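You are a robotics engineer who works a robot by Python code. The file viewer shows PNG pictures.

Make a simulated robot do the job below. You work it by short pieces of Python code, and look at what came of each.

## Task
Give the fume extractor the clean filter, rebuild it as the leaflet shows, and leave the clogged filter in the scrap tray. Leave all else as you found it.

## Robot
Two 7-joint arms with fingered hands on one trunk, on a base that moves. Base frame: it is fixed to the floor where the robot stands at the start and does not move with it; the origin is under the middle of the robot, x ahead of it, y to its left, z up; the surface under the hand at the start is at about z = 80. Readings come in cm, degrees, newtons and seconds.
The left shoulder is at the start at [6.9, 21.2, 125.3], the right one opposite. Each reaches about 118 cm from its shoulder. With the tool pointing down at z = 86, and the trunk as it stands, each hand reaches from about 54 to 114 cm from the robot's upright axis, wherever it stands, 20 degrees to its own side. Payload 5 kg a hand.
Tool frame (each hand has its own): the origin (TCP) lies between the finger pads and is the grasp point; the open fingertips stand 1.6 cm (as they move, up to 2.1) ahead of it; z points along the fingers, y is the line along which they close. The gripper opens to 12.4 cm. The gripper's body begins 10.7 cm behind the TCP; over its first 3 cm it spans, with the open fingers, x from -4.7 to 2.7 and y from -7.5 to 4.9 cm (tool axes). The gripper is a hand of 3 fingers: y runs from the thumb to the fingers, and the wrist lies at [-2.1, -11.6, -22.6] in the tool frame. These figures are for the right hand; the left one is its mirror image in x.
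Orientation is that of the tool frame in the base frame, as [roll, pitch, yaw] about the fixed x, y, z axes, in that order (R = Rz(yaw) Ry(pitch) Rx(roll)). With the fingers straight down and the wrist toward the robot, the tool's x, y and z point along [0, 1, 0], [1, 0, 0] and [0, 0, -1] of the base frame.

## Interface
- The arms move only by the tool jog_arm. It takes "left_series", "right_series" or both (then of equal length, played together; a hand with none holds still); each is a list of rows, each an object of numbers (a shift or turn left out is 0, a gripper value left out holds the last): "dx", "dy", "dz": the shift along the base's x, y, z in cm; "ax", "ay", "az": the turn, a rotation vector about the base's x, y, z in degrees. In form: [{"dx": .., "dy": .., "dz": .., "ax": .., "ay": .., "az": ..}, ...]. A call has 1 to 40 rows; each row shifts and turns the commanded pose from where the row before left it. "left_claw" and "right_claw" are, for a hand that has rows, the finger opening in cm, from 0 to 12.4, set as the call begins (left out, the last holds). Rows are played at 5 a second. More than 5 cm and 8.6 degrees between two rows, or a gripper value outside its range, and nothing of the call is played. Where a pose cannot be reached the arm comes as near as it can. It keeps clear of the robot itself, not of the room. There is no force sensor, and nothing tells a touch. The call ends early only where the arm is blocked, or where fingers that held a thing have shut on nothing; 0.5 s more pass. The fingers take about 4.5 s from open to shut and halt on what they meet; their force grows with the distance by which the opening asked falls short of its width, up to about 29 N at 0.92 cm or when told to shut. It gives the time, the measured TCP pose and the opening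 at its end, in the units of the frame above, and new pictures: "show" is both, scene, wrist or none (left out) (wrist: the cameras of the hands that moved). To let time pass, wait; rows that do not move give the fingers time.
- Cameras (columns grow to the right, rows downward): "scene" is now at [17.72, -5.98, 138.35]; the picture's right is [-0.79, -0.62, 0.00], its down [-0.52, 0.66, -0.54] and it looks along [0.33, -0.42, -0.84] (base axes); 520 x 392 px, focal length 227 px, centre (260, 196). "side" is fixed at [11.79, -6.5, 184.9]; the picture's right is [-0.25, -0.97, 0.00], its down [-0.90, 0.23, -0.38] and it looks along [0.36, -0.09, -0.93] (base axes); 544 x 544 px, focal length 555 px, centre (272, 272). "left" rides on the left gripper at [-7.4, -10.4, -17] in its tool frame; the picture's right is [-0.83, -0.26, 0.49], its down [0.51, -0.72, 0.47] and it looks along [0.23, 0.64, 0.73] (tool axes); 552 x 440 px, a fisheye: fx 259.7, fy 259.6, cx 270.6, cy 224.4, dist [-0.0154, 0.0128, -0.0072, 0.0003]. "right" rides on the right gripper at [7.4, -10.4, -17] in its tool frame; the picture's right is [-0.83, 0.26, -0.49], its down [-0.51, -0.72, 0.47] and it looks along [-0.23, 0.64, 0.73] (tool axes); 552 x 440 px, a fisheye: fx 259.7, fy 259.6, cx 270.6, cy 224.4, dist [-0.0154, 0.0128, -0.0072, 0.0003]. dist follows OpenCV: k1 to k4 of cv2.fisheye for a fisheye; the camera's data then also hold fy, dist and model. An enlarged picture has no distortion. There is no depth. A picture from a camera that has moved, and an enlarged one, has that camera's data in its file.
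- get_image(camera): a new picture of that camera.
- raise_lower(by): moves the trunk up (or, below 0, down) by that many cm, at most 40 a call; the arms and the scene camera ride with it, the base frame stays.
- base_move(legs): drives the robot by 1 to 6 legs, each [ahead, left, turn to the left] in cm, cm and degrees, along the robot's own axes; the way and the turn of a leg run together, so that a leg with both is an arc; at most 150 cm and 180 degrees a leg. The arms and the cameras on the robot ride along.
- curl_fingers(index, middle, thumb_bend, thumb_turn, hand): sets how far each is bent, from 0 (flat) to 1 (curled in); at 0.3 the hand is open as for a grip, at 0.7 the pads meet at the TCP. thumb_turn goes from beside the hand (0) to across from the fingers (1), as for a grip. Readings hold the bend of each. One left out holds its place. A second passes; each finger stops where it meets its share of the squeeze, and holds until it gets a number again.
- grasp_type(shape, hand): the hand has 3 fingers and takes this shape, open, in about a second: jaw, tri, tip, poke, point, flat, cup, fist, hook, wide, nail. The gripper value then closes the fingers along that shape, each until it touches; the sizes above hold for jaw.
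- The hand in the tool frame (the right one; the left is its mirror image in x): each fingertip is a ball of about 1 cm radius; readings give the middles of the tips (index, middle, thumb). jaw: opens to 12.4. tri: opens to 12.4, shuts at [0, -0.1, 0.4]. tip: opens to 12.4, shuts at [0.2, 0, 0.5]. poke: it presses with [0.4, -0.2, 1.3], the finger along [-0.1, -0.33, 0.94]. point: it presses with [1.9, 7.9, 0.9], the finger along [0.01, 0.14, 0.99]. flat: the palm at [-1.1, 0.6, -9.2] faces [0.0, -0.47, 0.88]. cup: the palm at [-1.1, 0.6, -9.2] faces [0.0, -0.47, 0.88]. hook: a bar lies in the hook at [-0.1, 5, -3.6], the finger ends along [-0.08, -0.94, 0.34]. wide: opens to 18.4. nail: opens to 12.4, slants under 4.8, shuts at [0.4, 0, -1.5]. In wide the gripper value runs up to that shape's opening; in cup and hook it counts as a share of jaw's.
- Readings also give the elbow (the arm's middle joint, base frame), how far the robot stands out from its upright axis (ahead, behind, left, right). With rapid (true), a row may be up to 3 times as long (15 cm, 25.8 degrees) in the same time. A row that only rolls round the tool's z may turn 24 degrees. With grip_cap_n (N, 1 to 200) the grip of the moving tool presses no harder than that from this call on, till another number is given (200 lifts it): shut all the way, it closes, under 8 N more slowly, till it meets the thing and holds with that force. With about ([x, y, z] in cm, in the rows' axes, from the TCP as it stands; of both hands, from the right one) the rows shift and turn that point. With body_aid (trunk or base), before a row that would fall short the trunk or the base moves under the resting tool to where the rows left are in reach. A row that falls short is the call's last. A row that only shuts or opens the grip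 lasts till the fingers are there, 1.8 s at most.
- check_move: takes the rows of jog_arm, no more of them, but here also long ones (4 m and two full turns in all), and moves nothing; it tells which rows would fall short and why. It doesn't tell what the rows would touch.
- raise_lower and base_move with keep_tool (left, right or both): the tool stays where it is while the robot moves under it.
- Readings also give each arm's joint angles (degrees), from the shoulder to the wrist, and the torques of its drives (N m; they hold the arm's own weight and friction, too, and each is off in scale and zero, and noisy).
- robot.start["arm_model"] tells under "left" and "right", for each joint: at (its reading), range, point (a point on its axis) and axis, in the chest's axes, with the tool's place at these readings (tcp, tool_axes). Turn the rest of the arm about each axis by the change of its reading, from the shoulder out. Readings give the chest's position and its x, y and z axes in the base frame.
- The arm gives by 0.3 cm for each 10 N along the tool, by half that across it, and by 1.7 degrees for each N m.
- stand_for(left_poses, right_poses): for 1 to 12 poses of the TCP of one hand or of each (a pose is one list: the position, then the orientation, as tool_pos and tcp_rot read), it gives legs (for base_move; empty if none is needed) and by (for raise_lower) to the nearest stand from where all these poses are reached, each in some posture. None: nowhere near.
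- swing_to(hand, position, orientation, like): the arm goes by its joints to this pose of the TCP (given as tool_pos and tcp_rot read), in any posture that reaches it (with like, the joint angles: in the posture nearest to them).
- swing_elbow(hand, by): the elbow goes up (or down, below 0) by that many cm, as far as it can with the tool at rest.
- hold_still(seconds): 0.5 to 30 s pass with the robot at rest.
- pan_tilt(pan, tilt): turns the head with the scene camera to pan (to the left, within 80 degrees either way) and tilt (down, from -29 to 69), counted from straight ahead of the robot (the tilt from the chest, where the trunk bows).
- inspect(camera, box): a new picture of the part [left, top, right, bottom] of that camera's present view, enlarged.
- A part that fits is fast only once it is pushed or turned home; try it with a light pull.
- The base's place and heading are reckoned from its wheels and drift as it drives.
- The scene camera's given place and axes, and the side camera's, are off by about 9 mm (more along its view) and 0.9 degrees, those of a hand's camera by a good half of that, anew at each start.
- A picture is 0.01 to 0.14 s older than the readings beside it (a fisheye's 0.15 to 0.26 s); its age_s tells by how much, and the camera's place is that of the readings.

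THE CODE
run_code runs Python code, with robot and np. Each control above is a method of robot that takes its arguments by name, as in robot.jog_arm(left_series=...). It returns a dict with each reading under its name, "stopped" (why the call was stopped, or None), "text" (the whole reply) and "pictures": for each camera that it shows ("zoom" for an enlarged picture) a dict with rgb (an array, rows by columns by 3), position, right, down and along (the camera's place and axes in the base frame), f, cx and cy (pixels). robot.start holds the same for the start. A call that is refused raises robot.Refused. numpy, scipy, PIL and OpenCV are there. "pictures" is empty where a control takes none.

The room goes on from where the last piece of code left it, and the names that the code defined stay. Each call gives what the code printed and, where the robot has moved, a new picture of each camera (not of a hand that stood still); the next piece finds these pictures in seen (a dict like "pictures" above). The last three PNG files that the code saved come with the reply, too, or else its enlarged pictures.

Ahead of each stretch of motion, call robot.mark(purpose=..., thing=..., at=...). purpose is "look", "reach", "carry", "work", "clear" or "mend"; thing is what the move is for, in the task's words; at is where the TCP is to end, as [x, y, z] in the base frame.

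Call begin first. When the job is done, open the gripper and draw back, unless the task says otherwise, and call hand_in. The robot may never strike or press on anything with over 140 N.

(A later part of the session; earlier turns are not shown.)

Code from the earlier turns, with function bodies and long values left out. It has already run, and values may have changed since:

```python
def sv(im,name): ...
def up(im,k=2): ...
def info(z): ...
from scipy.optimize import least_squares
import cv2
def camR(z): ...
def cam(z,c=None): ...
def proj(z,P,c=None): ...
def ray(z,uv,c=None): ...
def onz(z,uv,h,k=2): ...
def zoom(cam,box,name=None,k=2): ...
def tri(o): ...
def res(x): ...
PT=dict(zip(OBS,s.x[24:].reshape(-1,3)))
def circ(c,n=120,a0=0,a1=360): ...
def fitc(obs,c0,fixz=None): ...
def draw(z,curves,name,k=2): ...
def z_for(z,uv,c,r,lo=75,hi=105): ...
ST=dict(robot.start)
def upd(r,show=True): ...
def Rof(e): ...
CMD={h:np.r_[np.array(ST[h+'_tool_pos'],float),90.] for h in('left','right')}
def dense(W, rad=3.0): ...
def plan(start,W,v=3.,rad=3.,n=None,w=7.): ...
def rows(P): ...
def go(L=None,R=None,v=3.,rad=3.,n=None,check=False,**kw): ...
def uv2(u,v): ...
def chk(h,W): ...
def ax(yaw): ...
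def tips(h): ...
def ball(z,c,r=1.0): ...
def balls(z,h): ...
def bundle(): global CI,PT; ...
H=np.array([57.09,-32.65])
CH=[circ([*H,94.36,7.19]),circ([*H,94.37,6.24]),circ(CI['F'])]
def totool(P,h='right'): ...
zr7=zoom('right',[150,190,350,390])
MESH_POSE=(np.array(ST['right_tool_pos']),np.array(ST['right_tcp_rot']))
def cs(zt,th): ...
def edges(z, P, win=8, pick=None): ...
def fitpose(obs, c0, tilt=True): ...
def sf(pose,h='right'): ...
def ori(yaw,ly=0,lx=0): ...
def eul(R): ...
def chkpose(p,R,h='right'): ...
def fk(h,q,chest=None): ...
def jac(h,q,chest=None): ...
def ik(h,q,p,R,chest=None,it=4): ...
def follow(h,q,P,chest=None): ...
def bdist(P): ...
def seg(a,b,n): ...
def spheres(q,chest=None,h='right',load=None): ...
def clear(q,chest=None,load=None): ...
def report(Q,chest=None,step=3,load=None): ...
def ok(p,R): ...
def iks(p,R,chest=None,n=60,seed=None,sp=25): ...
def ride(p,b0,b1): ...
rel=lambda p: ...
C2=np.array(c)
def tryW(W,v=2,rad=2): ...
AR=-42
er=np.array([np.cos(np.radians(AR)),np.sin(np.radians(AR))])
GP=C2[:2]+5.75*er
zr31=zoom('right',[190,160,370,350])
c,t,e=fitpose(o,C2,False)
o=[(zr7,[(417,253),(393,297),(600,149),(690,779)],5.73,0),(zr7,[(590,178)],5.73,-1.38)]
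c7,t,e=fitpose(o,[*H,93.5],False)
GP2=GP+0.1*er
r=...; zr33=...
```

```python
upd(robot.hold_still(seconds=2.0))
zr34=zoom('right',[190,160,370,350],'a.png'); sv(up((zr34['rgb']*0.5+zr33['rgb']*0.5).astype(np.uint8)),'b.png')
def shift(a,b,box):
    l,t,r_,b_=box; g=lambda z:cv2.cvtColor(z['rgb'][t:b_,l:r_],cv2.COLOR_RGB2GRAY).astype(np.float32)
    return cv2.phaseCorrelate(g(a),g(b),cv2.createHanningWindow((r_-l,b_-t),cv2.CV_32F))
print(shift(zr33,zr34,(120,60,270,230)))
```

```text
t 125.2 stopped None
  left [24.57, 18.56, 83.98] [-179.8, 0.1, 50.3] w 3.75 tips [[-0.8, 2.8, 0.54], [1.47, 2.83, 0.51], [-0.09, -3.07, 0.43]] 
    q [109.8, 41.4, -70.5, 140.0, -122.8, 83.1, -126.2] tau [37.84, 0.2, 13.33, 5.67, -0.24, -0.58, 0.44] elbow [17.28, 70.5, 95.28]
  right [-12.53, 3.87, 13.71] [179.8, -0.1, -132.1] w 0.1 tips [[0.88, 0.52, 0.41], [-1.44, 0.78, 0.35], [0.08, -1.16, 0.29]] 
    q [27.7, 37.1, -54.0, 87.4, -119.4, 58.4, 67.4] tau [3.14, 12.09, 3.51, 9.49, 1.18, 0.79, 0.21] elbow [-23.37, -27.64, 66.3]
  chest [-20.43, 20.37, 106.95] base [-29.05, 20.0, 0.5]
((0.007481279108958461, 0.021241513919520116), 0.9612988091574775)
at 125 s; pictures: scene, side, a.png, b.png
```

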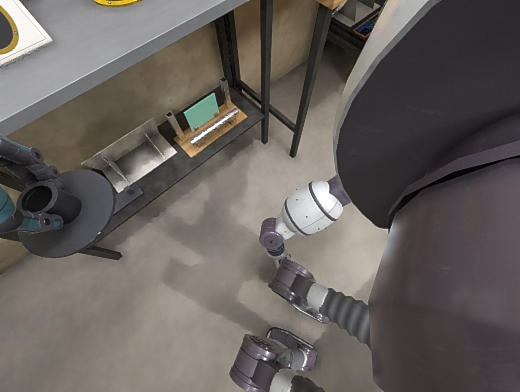

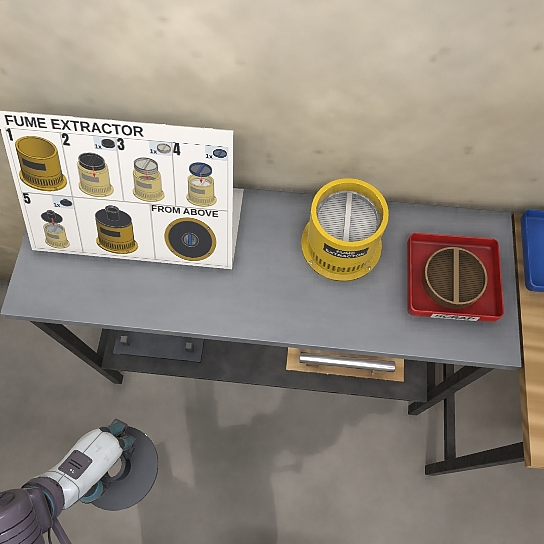

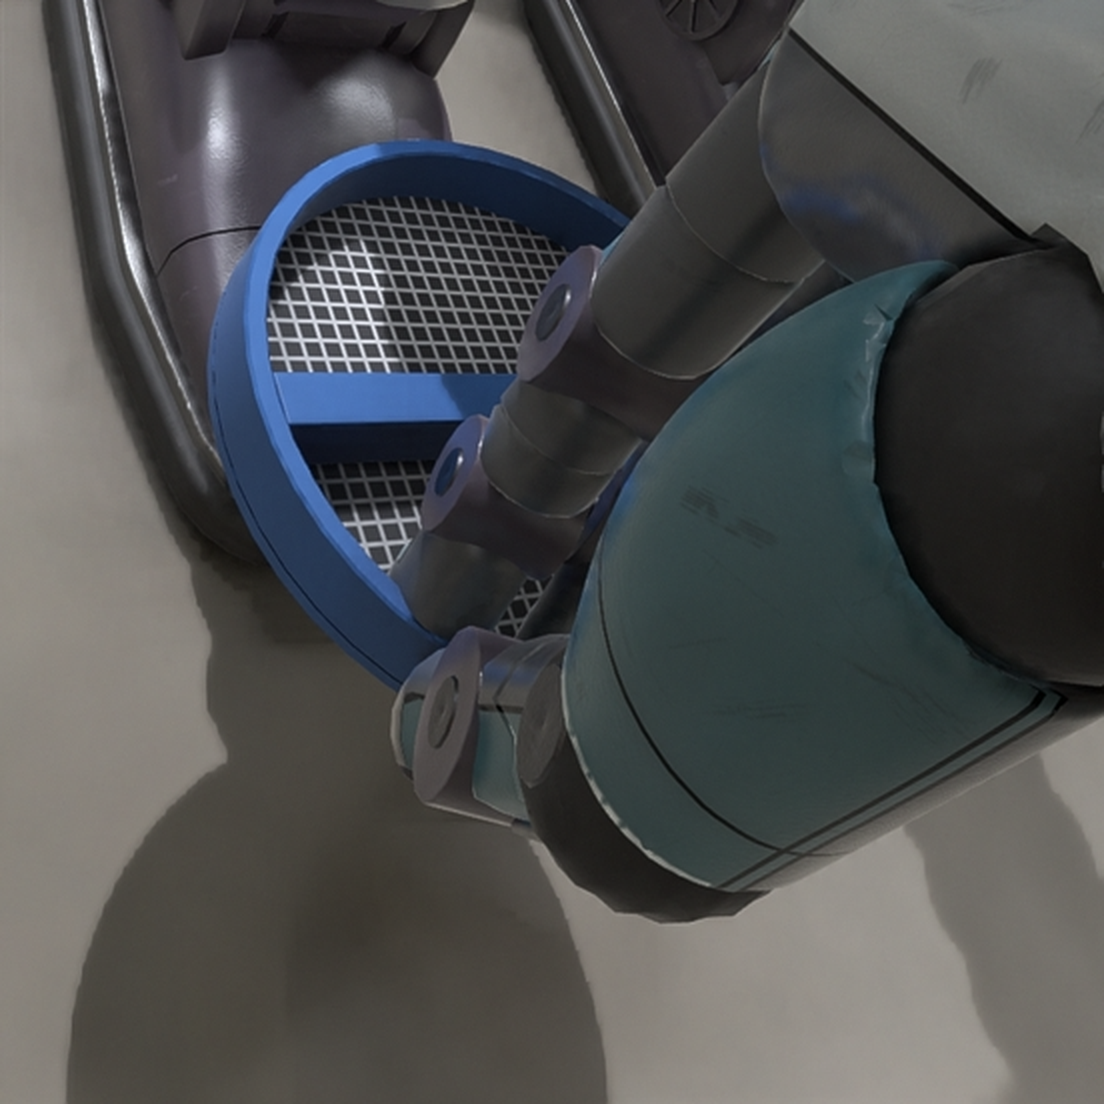

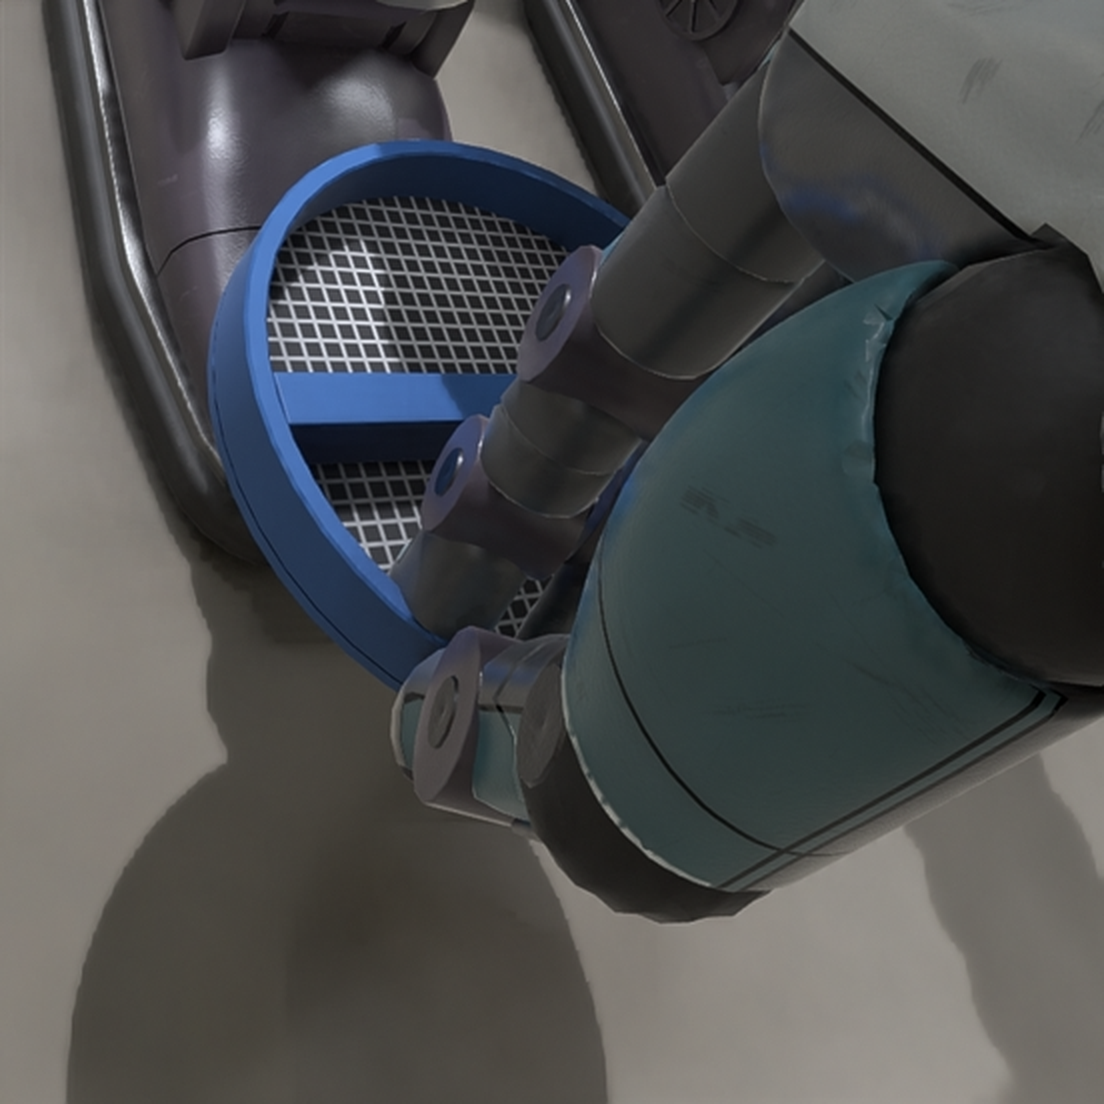

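```python
W=[rel([26,-27,20,222])]
txt=tryW(W,2.2); print(txt)
if 'every row' in txt:
    robot.mark(purpose="mend",thing="fallen blue mesh",at=[41.5,-24,82])
    r=go(R=W,v=2.2)
    z=zoom('right',[190,160,370,350]); sh=shift(zr34,z,(120,60,270,230)); print(sh)
    if np.hypot(*sh[0])<3 and not r['stopped']:
        r=upd(robot.raise_lower(by=20))
        for h in CMD: CMD[h][2]+=20
        z=zoom('right',[190,160,370,350]); sh=shift(zr34,z,(120,60,270,230)); print(sh)
        WU=[rel(w) for w in [[28,-44,55,198],[33,-53,78,172],[42,-48,102,140]]]
        P=plan(CMD['right'],WU,3.2,10)
        report(follow('right',ST['right_joint angles'],P),step=4,load=(0,5.8))
        print(len(P),tryW(WU,3.2,10))
```

```text
every row is in reach
t 127.7 stopped None
  left [24.57, 18.56, 83.98] [-179.8, 0.1, 50.3] w 3.81 tips [[-0.8, 2.8, 0.54], [1.47, 2.83, 0.51], [0.05, -3.14, 0.26]] 
    q [109.8, 41.4, -70.5, 140.0, -122.8, 83.1, -126.2] tau [39.14, 0.24, 14.25, 4.98, -0.35, -0.55, 0.59] elbow [17.28, 70.5, 95.28]
  right [-3.27, -6.69, 20.16] [179.9, 0.0, -137.4] w 0.1 tips [[0.88, 0.52, 0.41], [-1.44, 0.78, 0.35], [0.08, -1.16, 0.29]] 
    q [30.1, 47.3, -46.7, 92.2, -107.1, 62.9, 64.7] tau [7.8, 19.44, 8.65, 9.07, 1.12, 0.73, 0.24] elbow [-20.67, -34.52, 71.2]
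  chest [-20.43, 20.36, 106.95] base [-29.05, 20.0, 0.5]
((-0.03759886255369338, 0.3504335051503631), 0.47414248035572193)
t 130.6 stopped None
  left [24.39, 18.7, 103.95] [179.9, -0.4, 50.3] w 3.72 tips [[-0.8, 2.67, 0.47], [1.47, 2.83, 0.51], [0.12, -3.16, 0.37]] 
    q [97.1, 40.6, -68.2, 135.3, -122.3, 82.6, -130.9] tau [40.27, -0.27, 15.75, 6.62, -0.21, -0.62, 0.39] elbow [14.06, 69.99, 113.96]
  right [-3.11, -6.67, 40.1] [180.0, 0.0, -137.4] w 0.11 tips [[0.91, 0.58, 0.38], [-1.44, 0.78, 0.35], [0.08, -1.16, 0.29]] 
    q [24.2, 47.5, -50.4, 90.4, -104.4, 63.3, 65.2] tau [11.03, 19.73, 9.91, 8.79, 1.26, 0.92, 0.23] elbow [-21.15, -34.48, 90.86]
  chest [-24.31, 20.18, 126.13] base [-29.05, 20.0, 0.5]
((0.9310223151739905, -0.713215797148294), 0.4515854007579662)
[-3. -7. 40.] q [  25.   47.  -50.   90. -104.   64.   65.] elb [-21. -34.  91.] {'upper': 27.4, 'fore': 24.9, 'hand': 29.4, 'fing': 36.2, 'cam': 31.4, 'load': 41.0}
[-3. -9. 42.] q [  23.   51.  -48.   92. -101.   62.   66.] elb [-22. -36.  93.] {'upper': 27.7, 'fore': 23.1, 'hand': 28.5, 'fing': 35.2, 'cam': 29.1, 'load': 39.6}
[ -2. -16.  49.] q [ 17.  61. -41.  98. -91.  58.  68.] elb [-23. -42. 100.] {'upper': 30.1, 'fore': 17.3, 'hand': 25.6, 'fing': 30.8, 'cam': 22.9, 'load': 35.6}
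[  0. -24.  58.] q [  7.  77. -32. 104. -72.  49.  69.] elb [-23. -47. 112.] {'upper': 36.2, 'fore': 11.9, 'hand': 16.5, 'fing': 22.6, 'cam': 17.3, 'load': 28.4}
[  2. -29.  69.] q [  0. 100. -32. 110. -35.  35.  56.] elb [-17. -48. 130.] {'upper': 46.9, 'fore': 11.1, 'hand': 12.0, 'fing': 17.3, 'cam': 16.0, 'load': 22.9}
[  6. -31.  81.] q [ 16. 115. -47. 116. -12.  34.  52.] elb [-17. -46. 142.] {'upper': 58.1, 'fore': 19.4, 'hand': 17.7, 'fing': 15.7, 'cam': 22.4, 'load': 20.0}
[ 10. -30.  93.] q [ 25. 126. -47. 123.  -0.  31.  62.] elb [-19. -41. 151.] {'upper': 63.5, 'fore': 31.1, 'hand': 27.1, 'fing': 23.2, 'cam': 33.3, 'load': 19.1}
[ 13. -28. 100.] q [ 28. 134. -44. 127.   7.  29.  71.] elb [-21. -37. 157.] {'upper': 64.4, 'fore': 38.9, 'hand': 31.5, 'fing': 26.9, 'cam': 41.0, 'load': 22.3}
[ 13. -28. 102.] q [ 29. 136. -44. 127.   8.  29.  73.] elb [-21. -36. 158.] {'upper': 64.4, 'fore': 40.6, 'hand': 32.6, 'fing': 27.8, 'cam': 42.8, 'load': 23.4}
32 every row is in reach
at 131 s; pictures: scene, right, left, side, 287_zoom.png, 289_zoom.png
```

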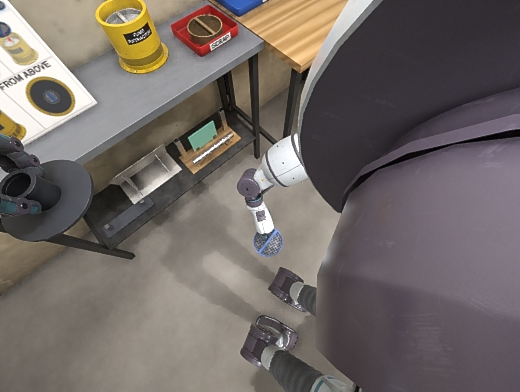

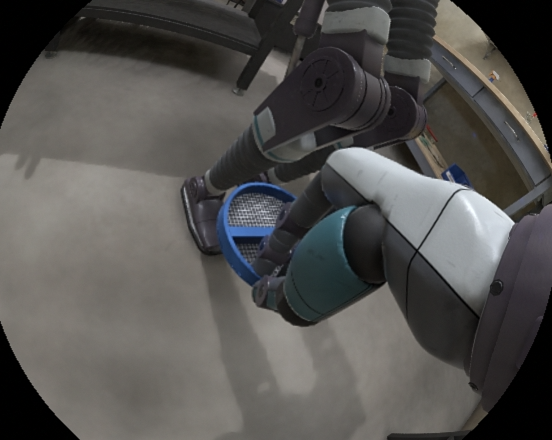

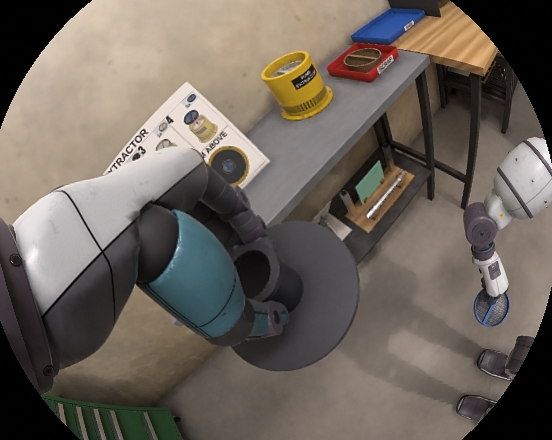

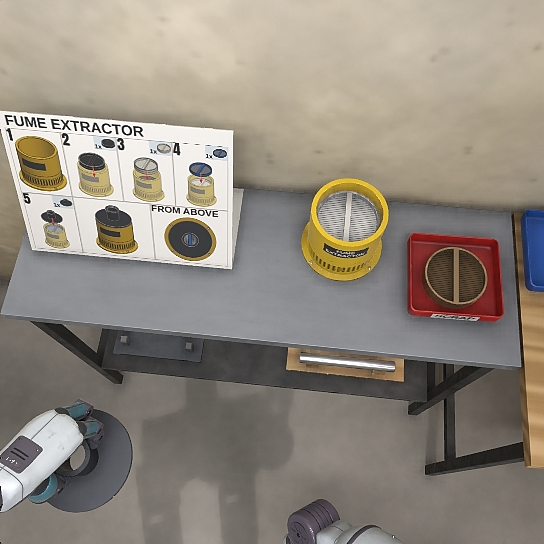

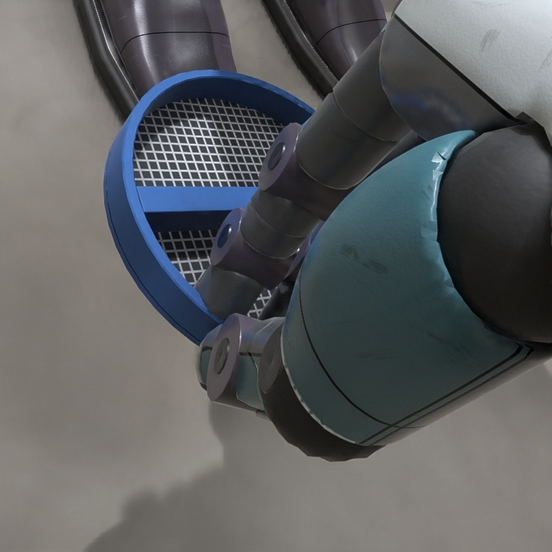

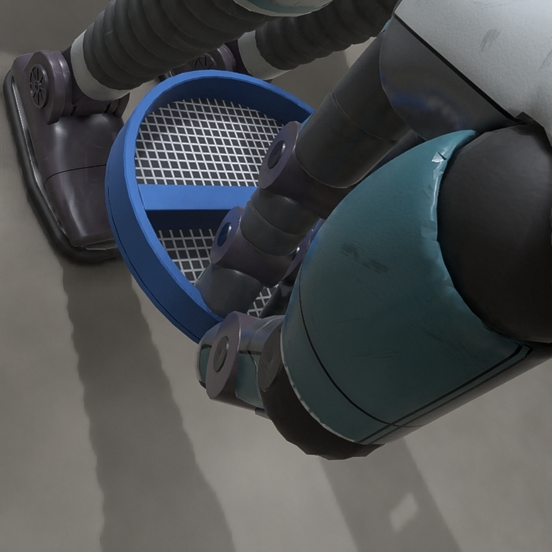

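```python
WU=[rel(w) for w in [[28,-44,55,198],[34,-52,78,170],[43,-40,100,130]]]
Q=follow('right',ST['right_joint angles'],plan(CMD['right'],WU,3.2,10)); print(Q[-1].round(0),min(min(clear(q,load=(0,5.8)).values()) for q in Q))
txt=tryW(WU,3.2,10); print(txt)
if 'every row' in txt:
    r=go(R=WU,v=3.2,rad=10)
    z=zoom('right',[190,160,370,350]); sh=shift(zr34,z,(120,60,270,230)); print(sh)
    if np.hypot(*sh[0])<4 and not r['stopped']:
        upd(robot.pan_tilt(pan=-38,tilt=48),False)
        r=upd(robot.base_move(legs=[[25,-18.2,-0.4]]))
        zr35=zoom('right',[190,160,370,350],'a.png')
```

```text
[ 26. 135. -37. 137.  11.  10.  82.] 10.7
every row is in reach
t 137.3 stopped None
  left [24.41, 18.69, 103.99] [179.9, -0.4, 50.3] w 3.81 tips [[-0.8, 2.75, 0.54], [1.47, 2.83, 0.51], [-0.07, -3.2, 0.27]] 
    q [97.1, 40.7, -68.1, 135.4, -122.2, 82.6, -131.0] tau [39.58, 2.58, 14.32, 6.3, -0.29, -0.64, 0.53] elbow [14.14, 70.03, 114.33]
  right [13.97, -19.68, 100.17] [179.7, 0.0, 130.7] w 0.02 tips [[0.87, 0.61, 0.48], [-1.57, 0.78, 0.5], [0.02, -1.02, 0.32]] 
    q [27.1, 134.8, -37.3, 137.5, 11.1, 10.4, 81.4] tau [13.11, 24.92, 12.18, -2.23, 0.65, 0.61, 0.18] elbow [-19.78, -36.48, 157.45]
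  chest [-24.36, 20.17, 126.14] base [-29.05, 20.0, 0.5]
((6.702822769796342, 28.323468038249615), -0.024670492525453922)
at 137 s; pictures: scene, right, side, 294_zoom.png
```

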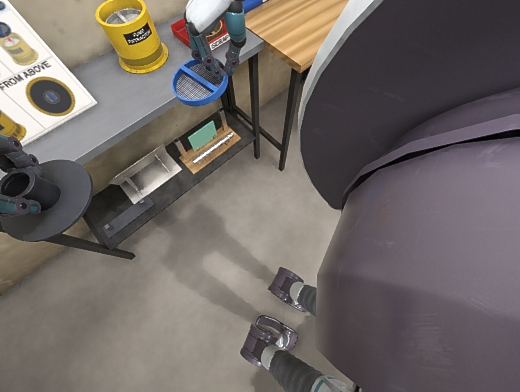

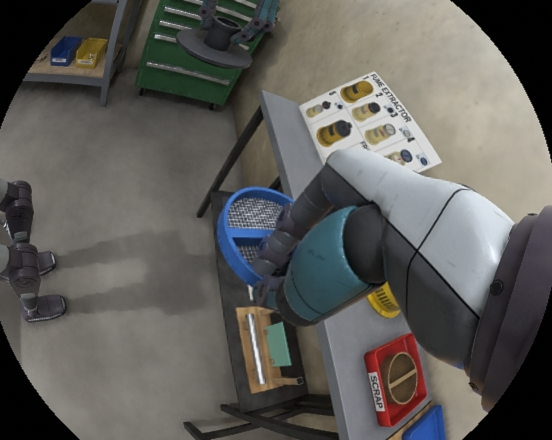

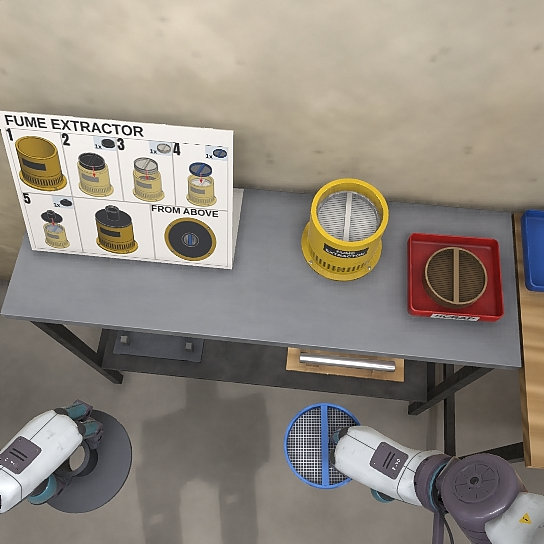

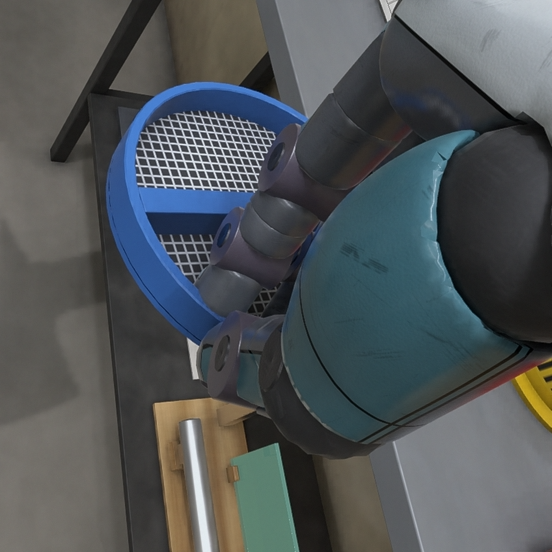

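```python
zr35=zoom('right',[190,160,370,350],'a.png')
zs35=zoom('scene',[90,0,250,120]); draw(zs35,CH[:2]+[PT['A'][None],PT['B'][None],circ([*H,80.75,8.4])],'b.png')
zl35=zoom('left',[200,0,552,250]); draw(zl35,CH[:2]+[circ([*H,80.75,8.4])],'c.png')
```

```text
at 137 s; pictures: a.png, b.png, c.png
```

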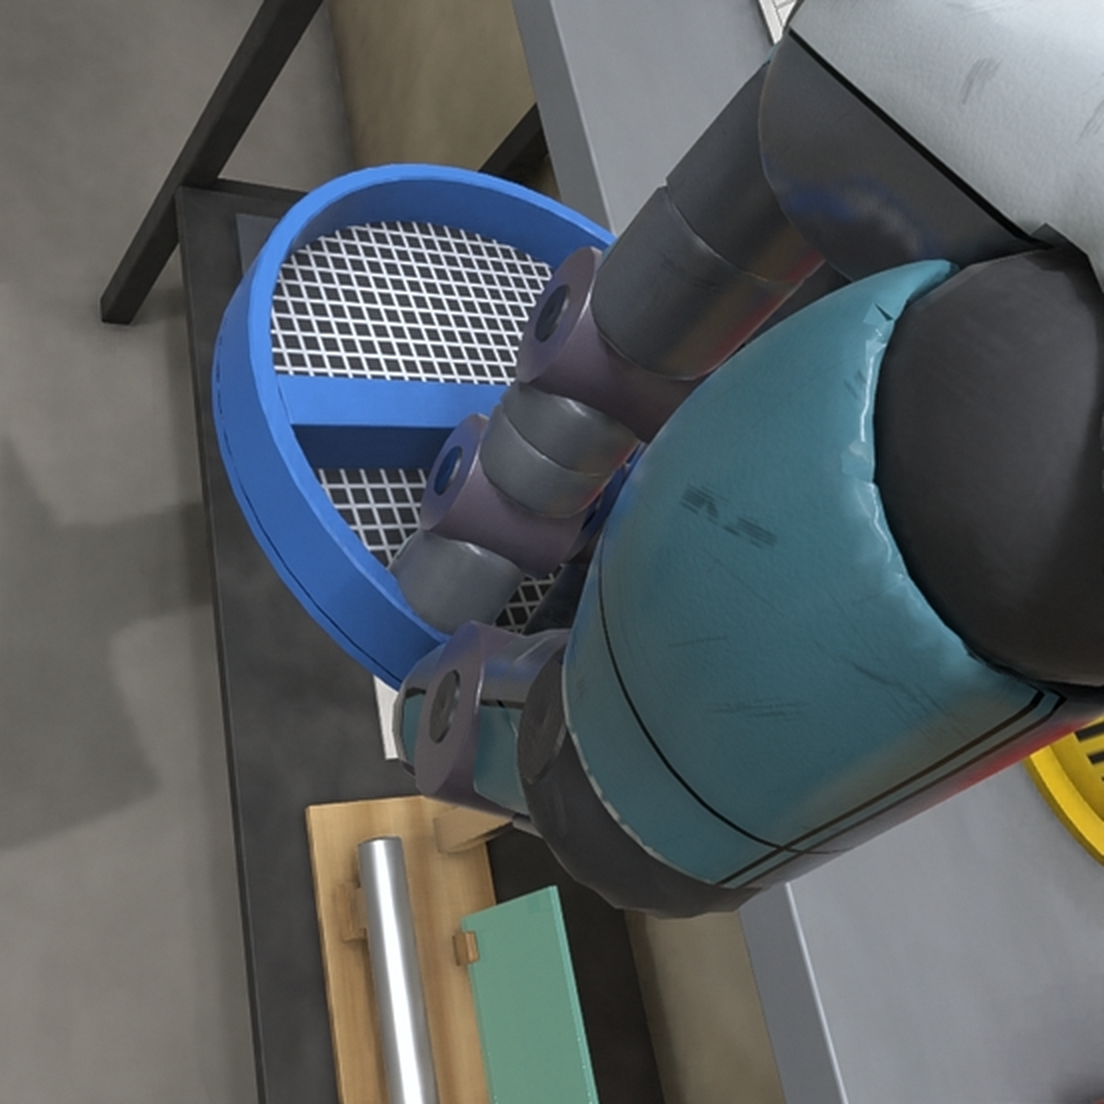

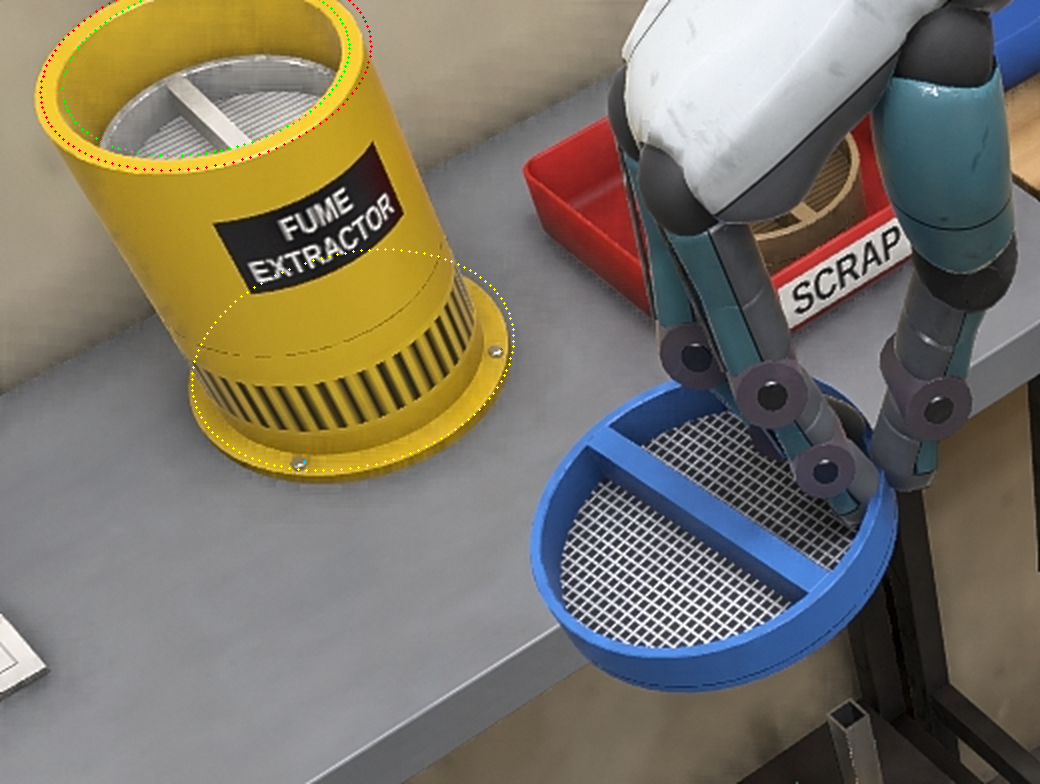

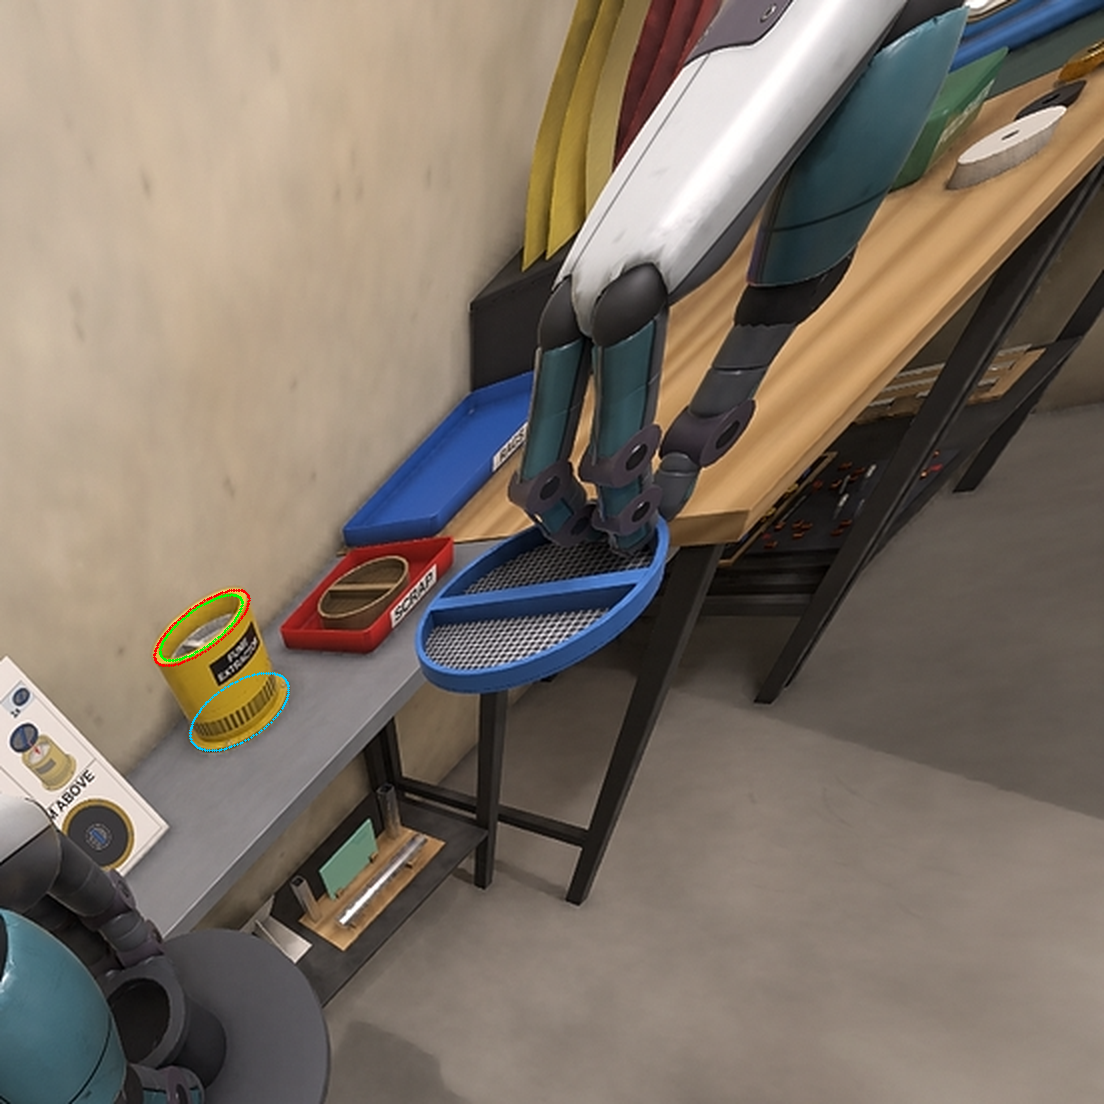

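```python
o=[(zr35,[(247,340),(420,163),(600,228),(300,200),(330,545)],6.12,0),(zr35,[(276,373),(292,424),(400,572)],5.73,0),(zs35,[(531,550),(670,659),(620,408),(800,610)],6.12,0),(zl35,[(416,640),(480,673),(500,545),(600,617),(668,540)],6.12,0)]
def fp(obs,c0):
    def f(c):
        n=np.array([c[3],c[4],1.]); n/=np.linalg.norm(n); r=[]
        for z,pts,rad,dz in obs:
            C=c[:3]+n*dz
            for uv in pts:
                p,d=ray(z,np.array(uv)/2); X=p+d*((C-p)@n)/(d@n); r.append(np.linalg.norm(X-C)-rad)
        return r
    s=least_squares(f,np.r_[c0,0,0]); n=np.r_[s.x[3:],1]; return s.x[:3],n/np.linalg.norm(n),np.sqrt(np.mean(s.fun**2))
c,n,e=fp(o,[18.3,-16,99]); Rt=Rof(ST['right_tcp_rot']); ct=totool(c); nt=Rt.inv().apply(n); print(c,n,e,'tool',ct.round(2),nt.round(3),'tilt',np.degrees(np.arccos(n[2])))
q=[tri([(zs35,595,436),(zl35,431,607)]),tri([(zs35,818,582),(zl35,642,576),(zr35,284,398)])]; d=q[0]-q[1]; print(q,'bar',np.degrees(np.arctan2(d[1],d[0])))
print(CMD['right'])
```

```text
[ 18.14966341 -16.18478153  99.30631827] [0.11274164 0.10565548 0.98799101] 0.1292858971742799 tool [-0.08  5.44  0.89] [ 0.007  0.16  -0.987] tilt 8.888457328567581
[array([ 23.82448966, -17.56302317,  98.84751322]), array([ 12.73090298, -14.65899567,  99.693138  ])] bar -14.66945392386832
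[ 14.25750368 -19.59862403 100.         130.4       ]
at 137 s; pictures: none, as the robot has not moved
```

```python
TILT={'right':0.}
def rows5(P,t0,t1):
    n=len(P)-1; s=np.r_[0,np.cumsum(np.linalg.norm(np.diff(P[:,:3],axis=0),axis=1))]; ts=t0+(t1-t0)*s/s[-1]
    Rs=[ori(w[3],0,t) for w,t in zip(P,ts)]; out=[]
    for k in range(n):
        a=(Rs[k+1]*Rs[k].inv()).as_rotvec(degrees=True); out.append(dict(zip(['dx','dy','dz','ax','ay','az'],map(float,np.r_[P[k+1,:3]-P[k,:3],a]))))
    return out
def go5(W,t1,v=2.5,rad=3,check=False,**kw):
    P=plan(CMD['right'],W,v,rad); rw=rows5(P,TILT['right'],t1)
    txt=robot.check_move(right_series=rw)['text'].split('\n')[0]; print(len(rw),txt)
    if check or 'every row' not in txt: return None
    r=upd(robot.jog_arm(right_series=rw,**kw)); CMD['right']=P[-1].copy(); TILT['right']=t1
    if r['stopped']: print(r['text'])
    return r
M2=uv2(51,0); YP=125.5
Rp=ori(YP,0,-9); off=Rp.apply(ct); print(off)
TP=np.r_[M2,81.72]-off; print(TP)
r=go5([[*(TP[:2]+[-3,0]),89,YP],[*TP[:2],83.2,YP]],-9,v=2.3,rad=5)
upd(robot.hold_still(seconds=0.5),False)
zr36=zoom('right',[190,160,370,350]); sv(np.hstack([zr35['rgb'],zr36['rgb']]),'a.png')
zs36=zoom('scene',[70,30,190,140]); draw(zs36,[circ([*M2,81.72+83.2-TP[2],6.12])],'b.png')
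```

```text
[ 4.53456646  3.14148224 -0.02967929]
[ 43.3897572  -20.58450955  81.74967929]
21 every row is in reach
t 141.8 stopped None
  left [24.41, 18.67, 103.96] [-179.8, 0.0, 50.4] w 3.8 tips [[-0.79, 2.78, 0.43], [1.47, 2.83, 0.51], [0.08, -3.27, 0.32]] 
    q [97.4, 40.6, -67.8, 135.3, -121.5, 82.7, -130.9] tau [41.12, 0.33, 14.82, 4.58, -0.23, -0.71, 0.49] elbow [14.11, 70.37, 113.91]
  right [43.08, -20.58, 83.43] [171.0, -0.1, 125.7] w 0.02 tips [[0.87, 0.61, 0.48], [-1.57, 0.78, 0.5], [0.02, -1.02, 0.32]] 
    q [-35.2, 120.4, 20.8, 98.1, 12.5, 7.7, 81.9] tau [34.21, 12.69, 20.33, -1.86, 0.69, 0.49, 0.17] elbow [1.65, -41.53, 134.35]
  chest [-24.23, 20.12, 125.85] base [-29.05, 20.0, 0.5]
at 142 s; pictures: scene, right, side, a.png, b.png
```

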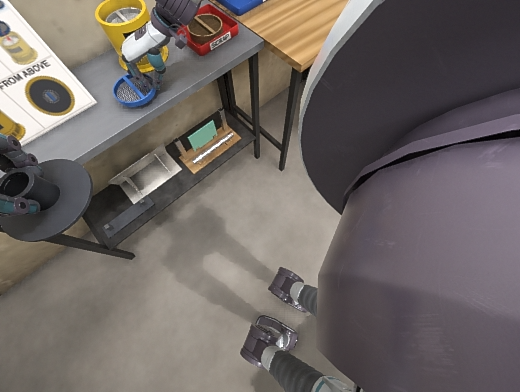

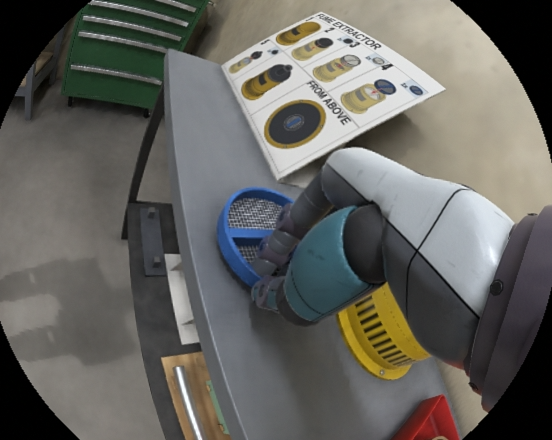

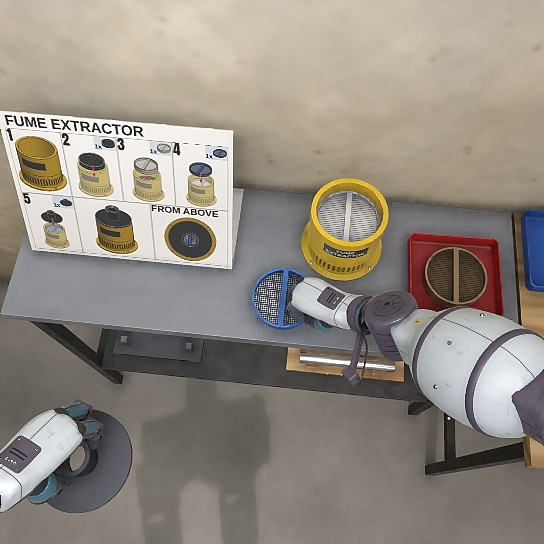

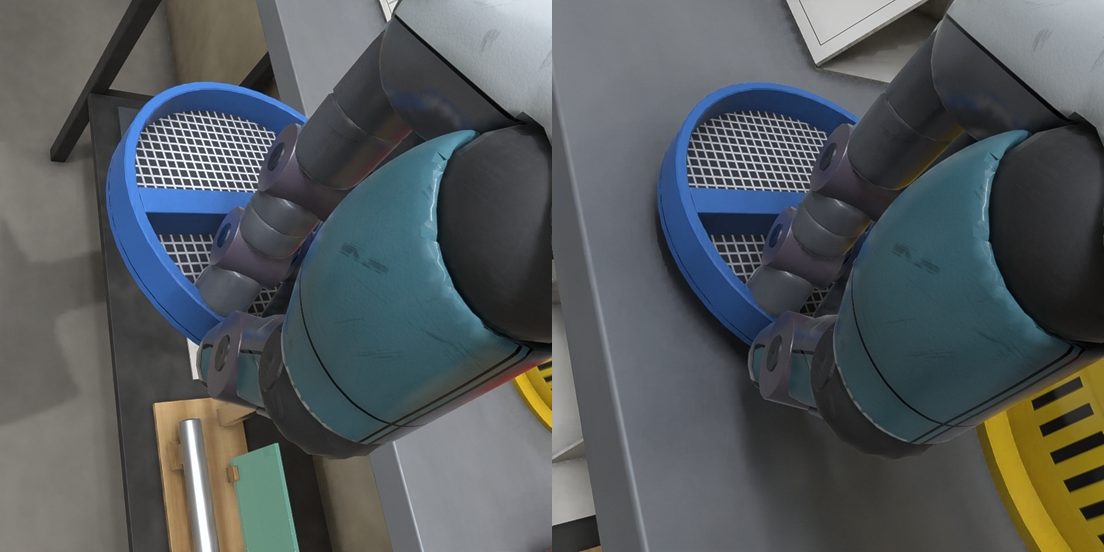

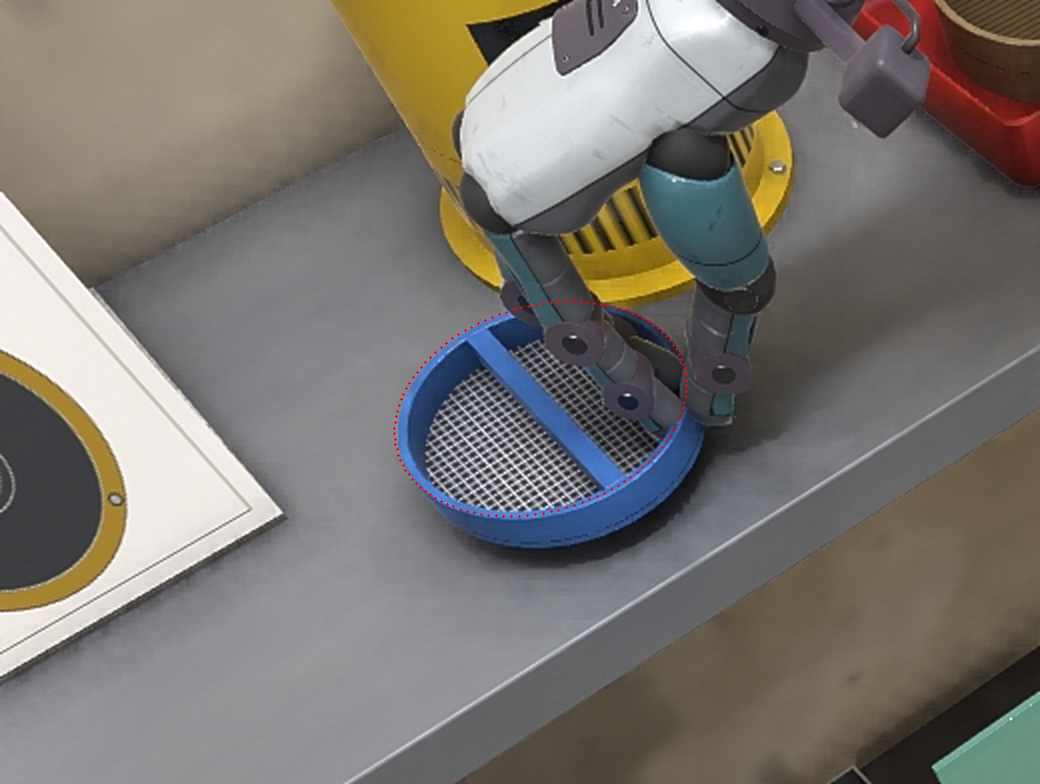

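```python
robot.mark(purpose="mend",thing="fallen blue mesh",at=[float(x) for x in TP])
r=go5([[*TP[:2],81.6,YP]],-9,v=0.8)
r=upd(robot.jog_arm(right_series=[{}],right_claw=2.3))
zr37=zoom('right',[190,160,370,350],'a.png')
zd37=zoom('side',[235,255,335,340],'b.png')
```

```text
3 every row is in reach
t 143.2 stopped None
  left [24.42, 18.68, 103.95] [-179.8, 0.0, 50.4] w 3.8 tips [[-0.79, 2.78, 0.43], [1.47, 2.83, 0.51], [0.08, -3.27, 0.32]] 
    q [97.4, 40.6, -67.8, 135.3, -121.5, 82.7, -130.9] tau [39.25, 0.75, 14.2, 5.76, -0.24, -0.7, 0.49] elbow [14.2, 70.07, 114.12]
  right [43.14, -20.58, 81.96] [171.0, 0.0, 125.7] w 0.08 tips [[0.87, 0.61, 0.5], [-1.57, 0.78, 0.5], [0.01, -1.06, 0.26]] 
    q [-38.1, 119.8, 23.2, 97.4, 12.5, 7.3, 80.7] tau [31.82, 11.64, 18.52, -0.94, 0.66, 0.62, 0.2] elbow [2.15, -41.56, 132.62]
  chest [-24.22, 20.13, 125.86] base [-29.05, 20.0, 0.5]
t 144.9 stopped None
  left [24.39, 18.71, 103.94] [-179.8, 0.0, 50.4] w 3.8 tips [[-0.79, 2.78, 0.43], [1.47, 2.83, 0.51], [0.08, -3.27, 0.32]] 
    q [97.4, 40.6, -67.8, 135.3, -121.5, 82.7, -130.9] tau [40.16, 0.38, 14.97, 5.43, -0.14, -0.62, 0.62] elbow [14.29, 70.38, 113.92]
  right [43.04, -20.5, 82.11] [171.0, 0.0, 125.7] w 2.9 tips [[0.83, 2.15, 0.47], [-1.56, 2.14, 0.42], [0.04, -2.62, 0.21]] 
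    q [-38.0, 119.9, 23.1, 97.3, 12.6, 7.3, 80.8] tau [29.36, 11.47, 14.0, -1.32, 0.51, 0.39, 0.15] elbow [1.92, -41.75, 132.43]
  chest [-24.26, 20.17, 125.86] base [-29.05, 20.0, 0.5]
at 145 s; pictures: scene, right, side, a.png, b.png
```

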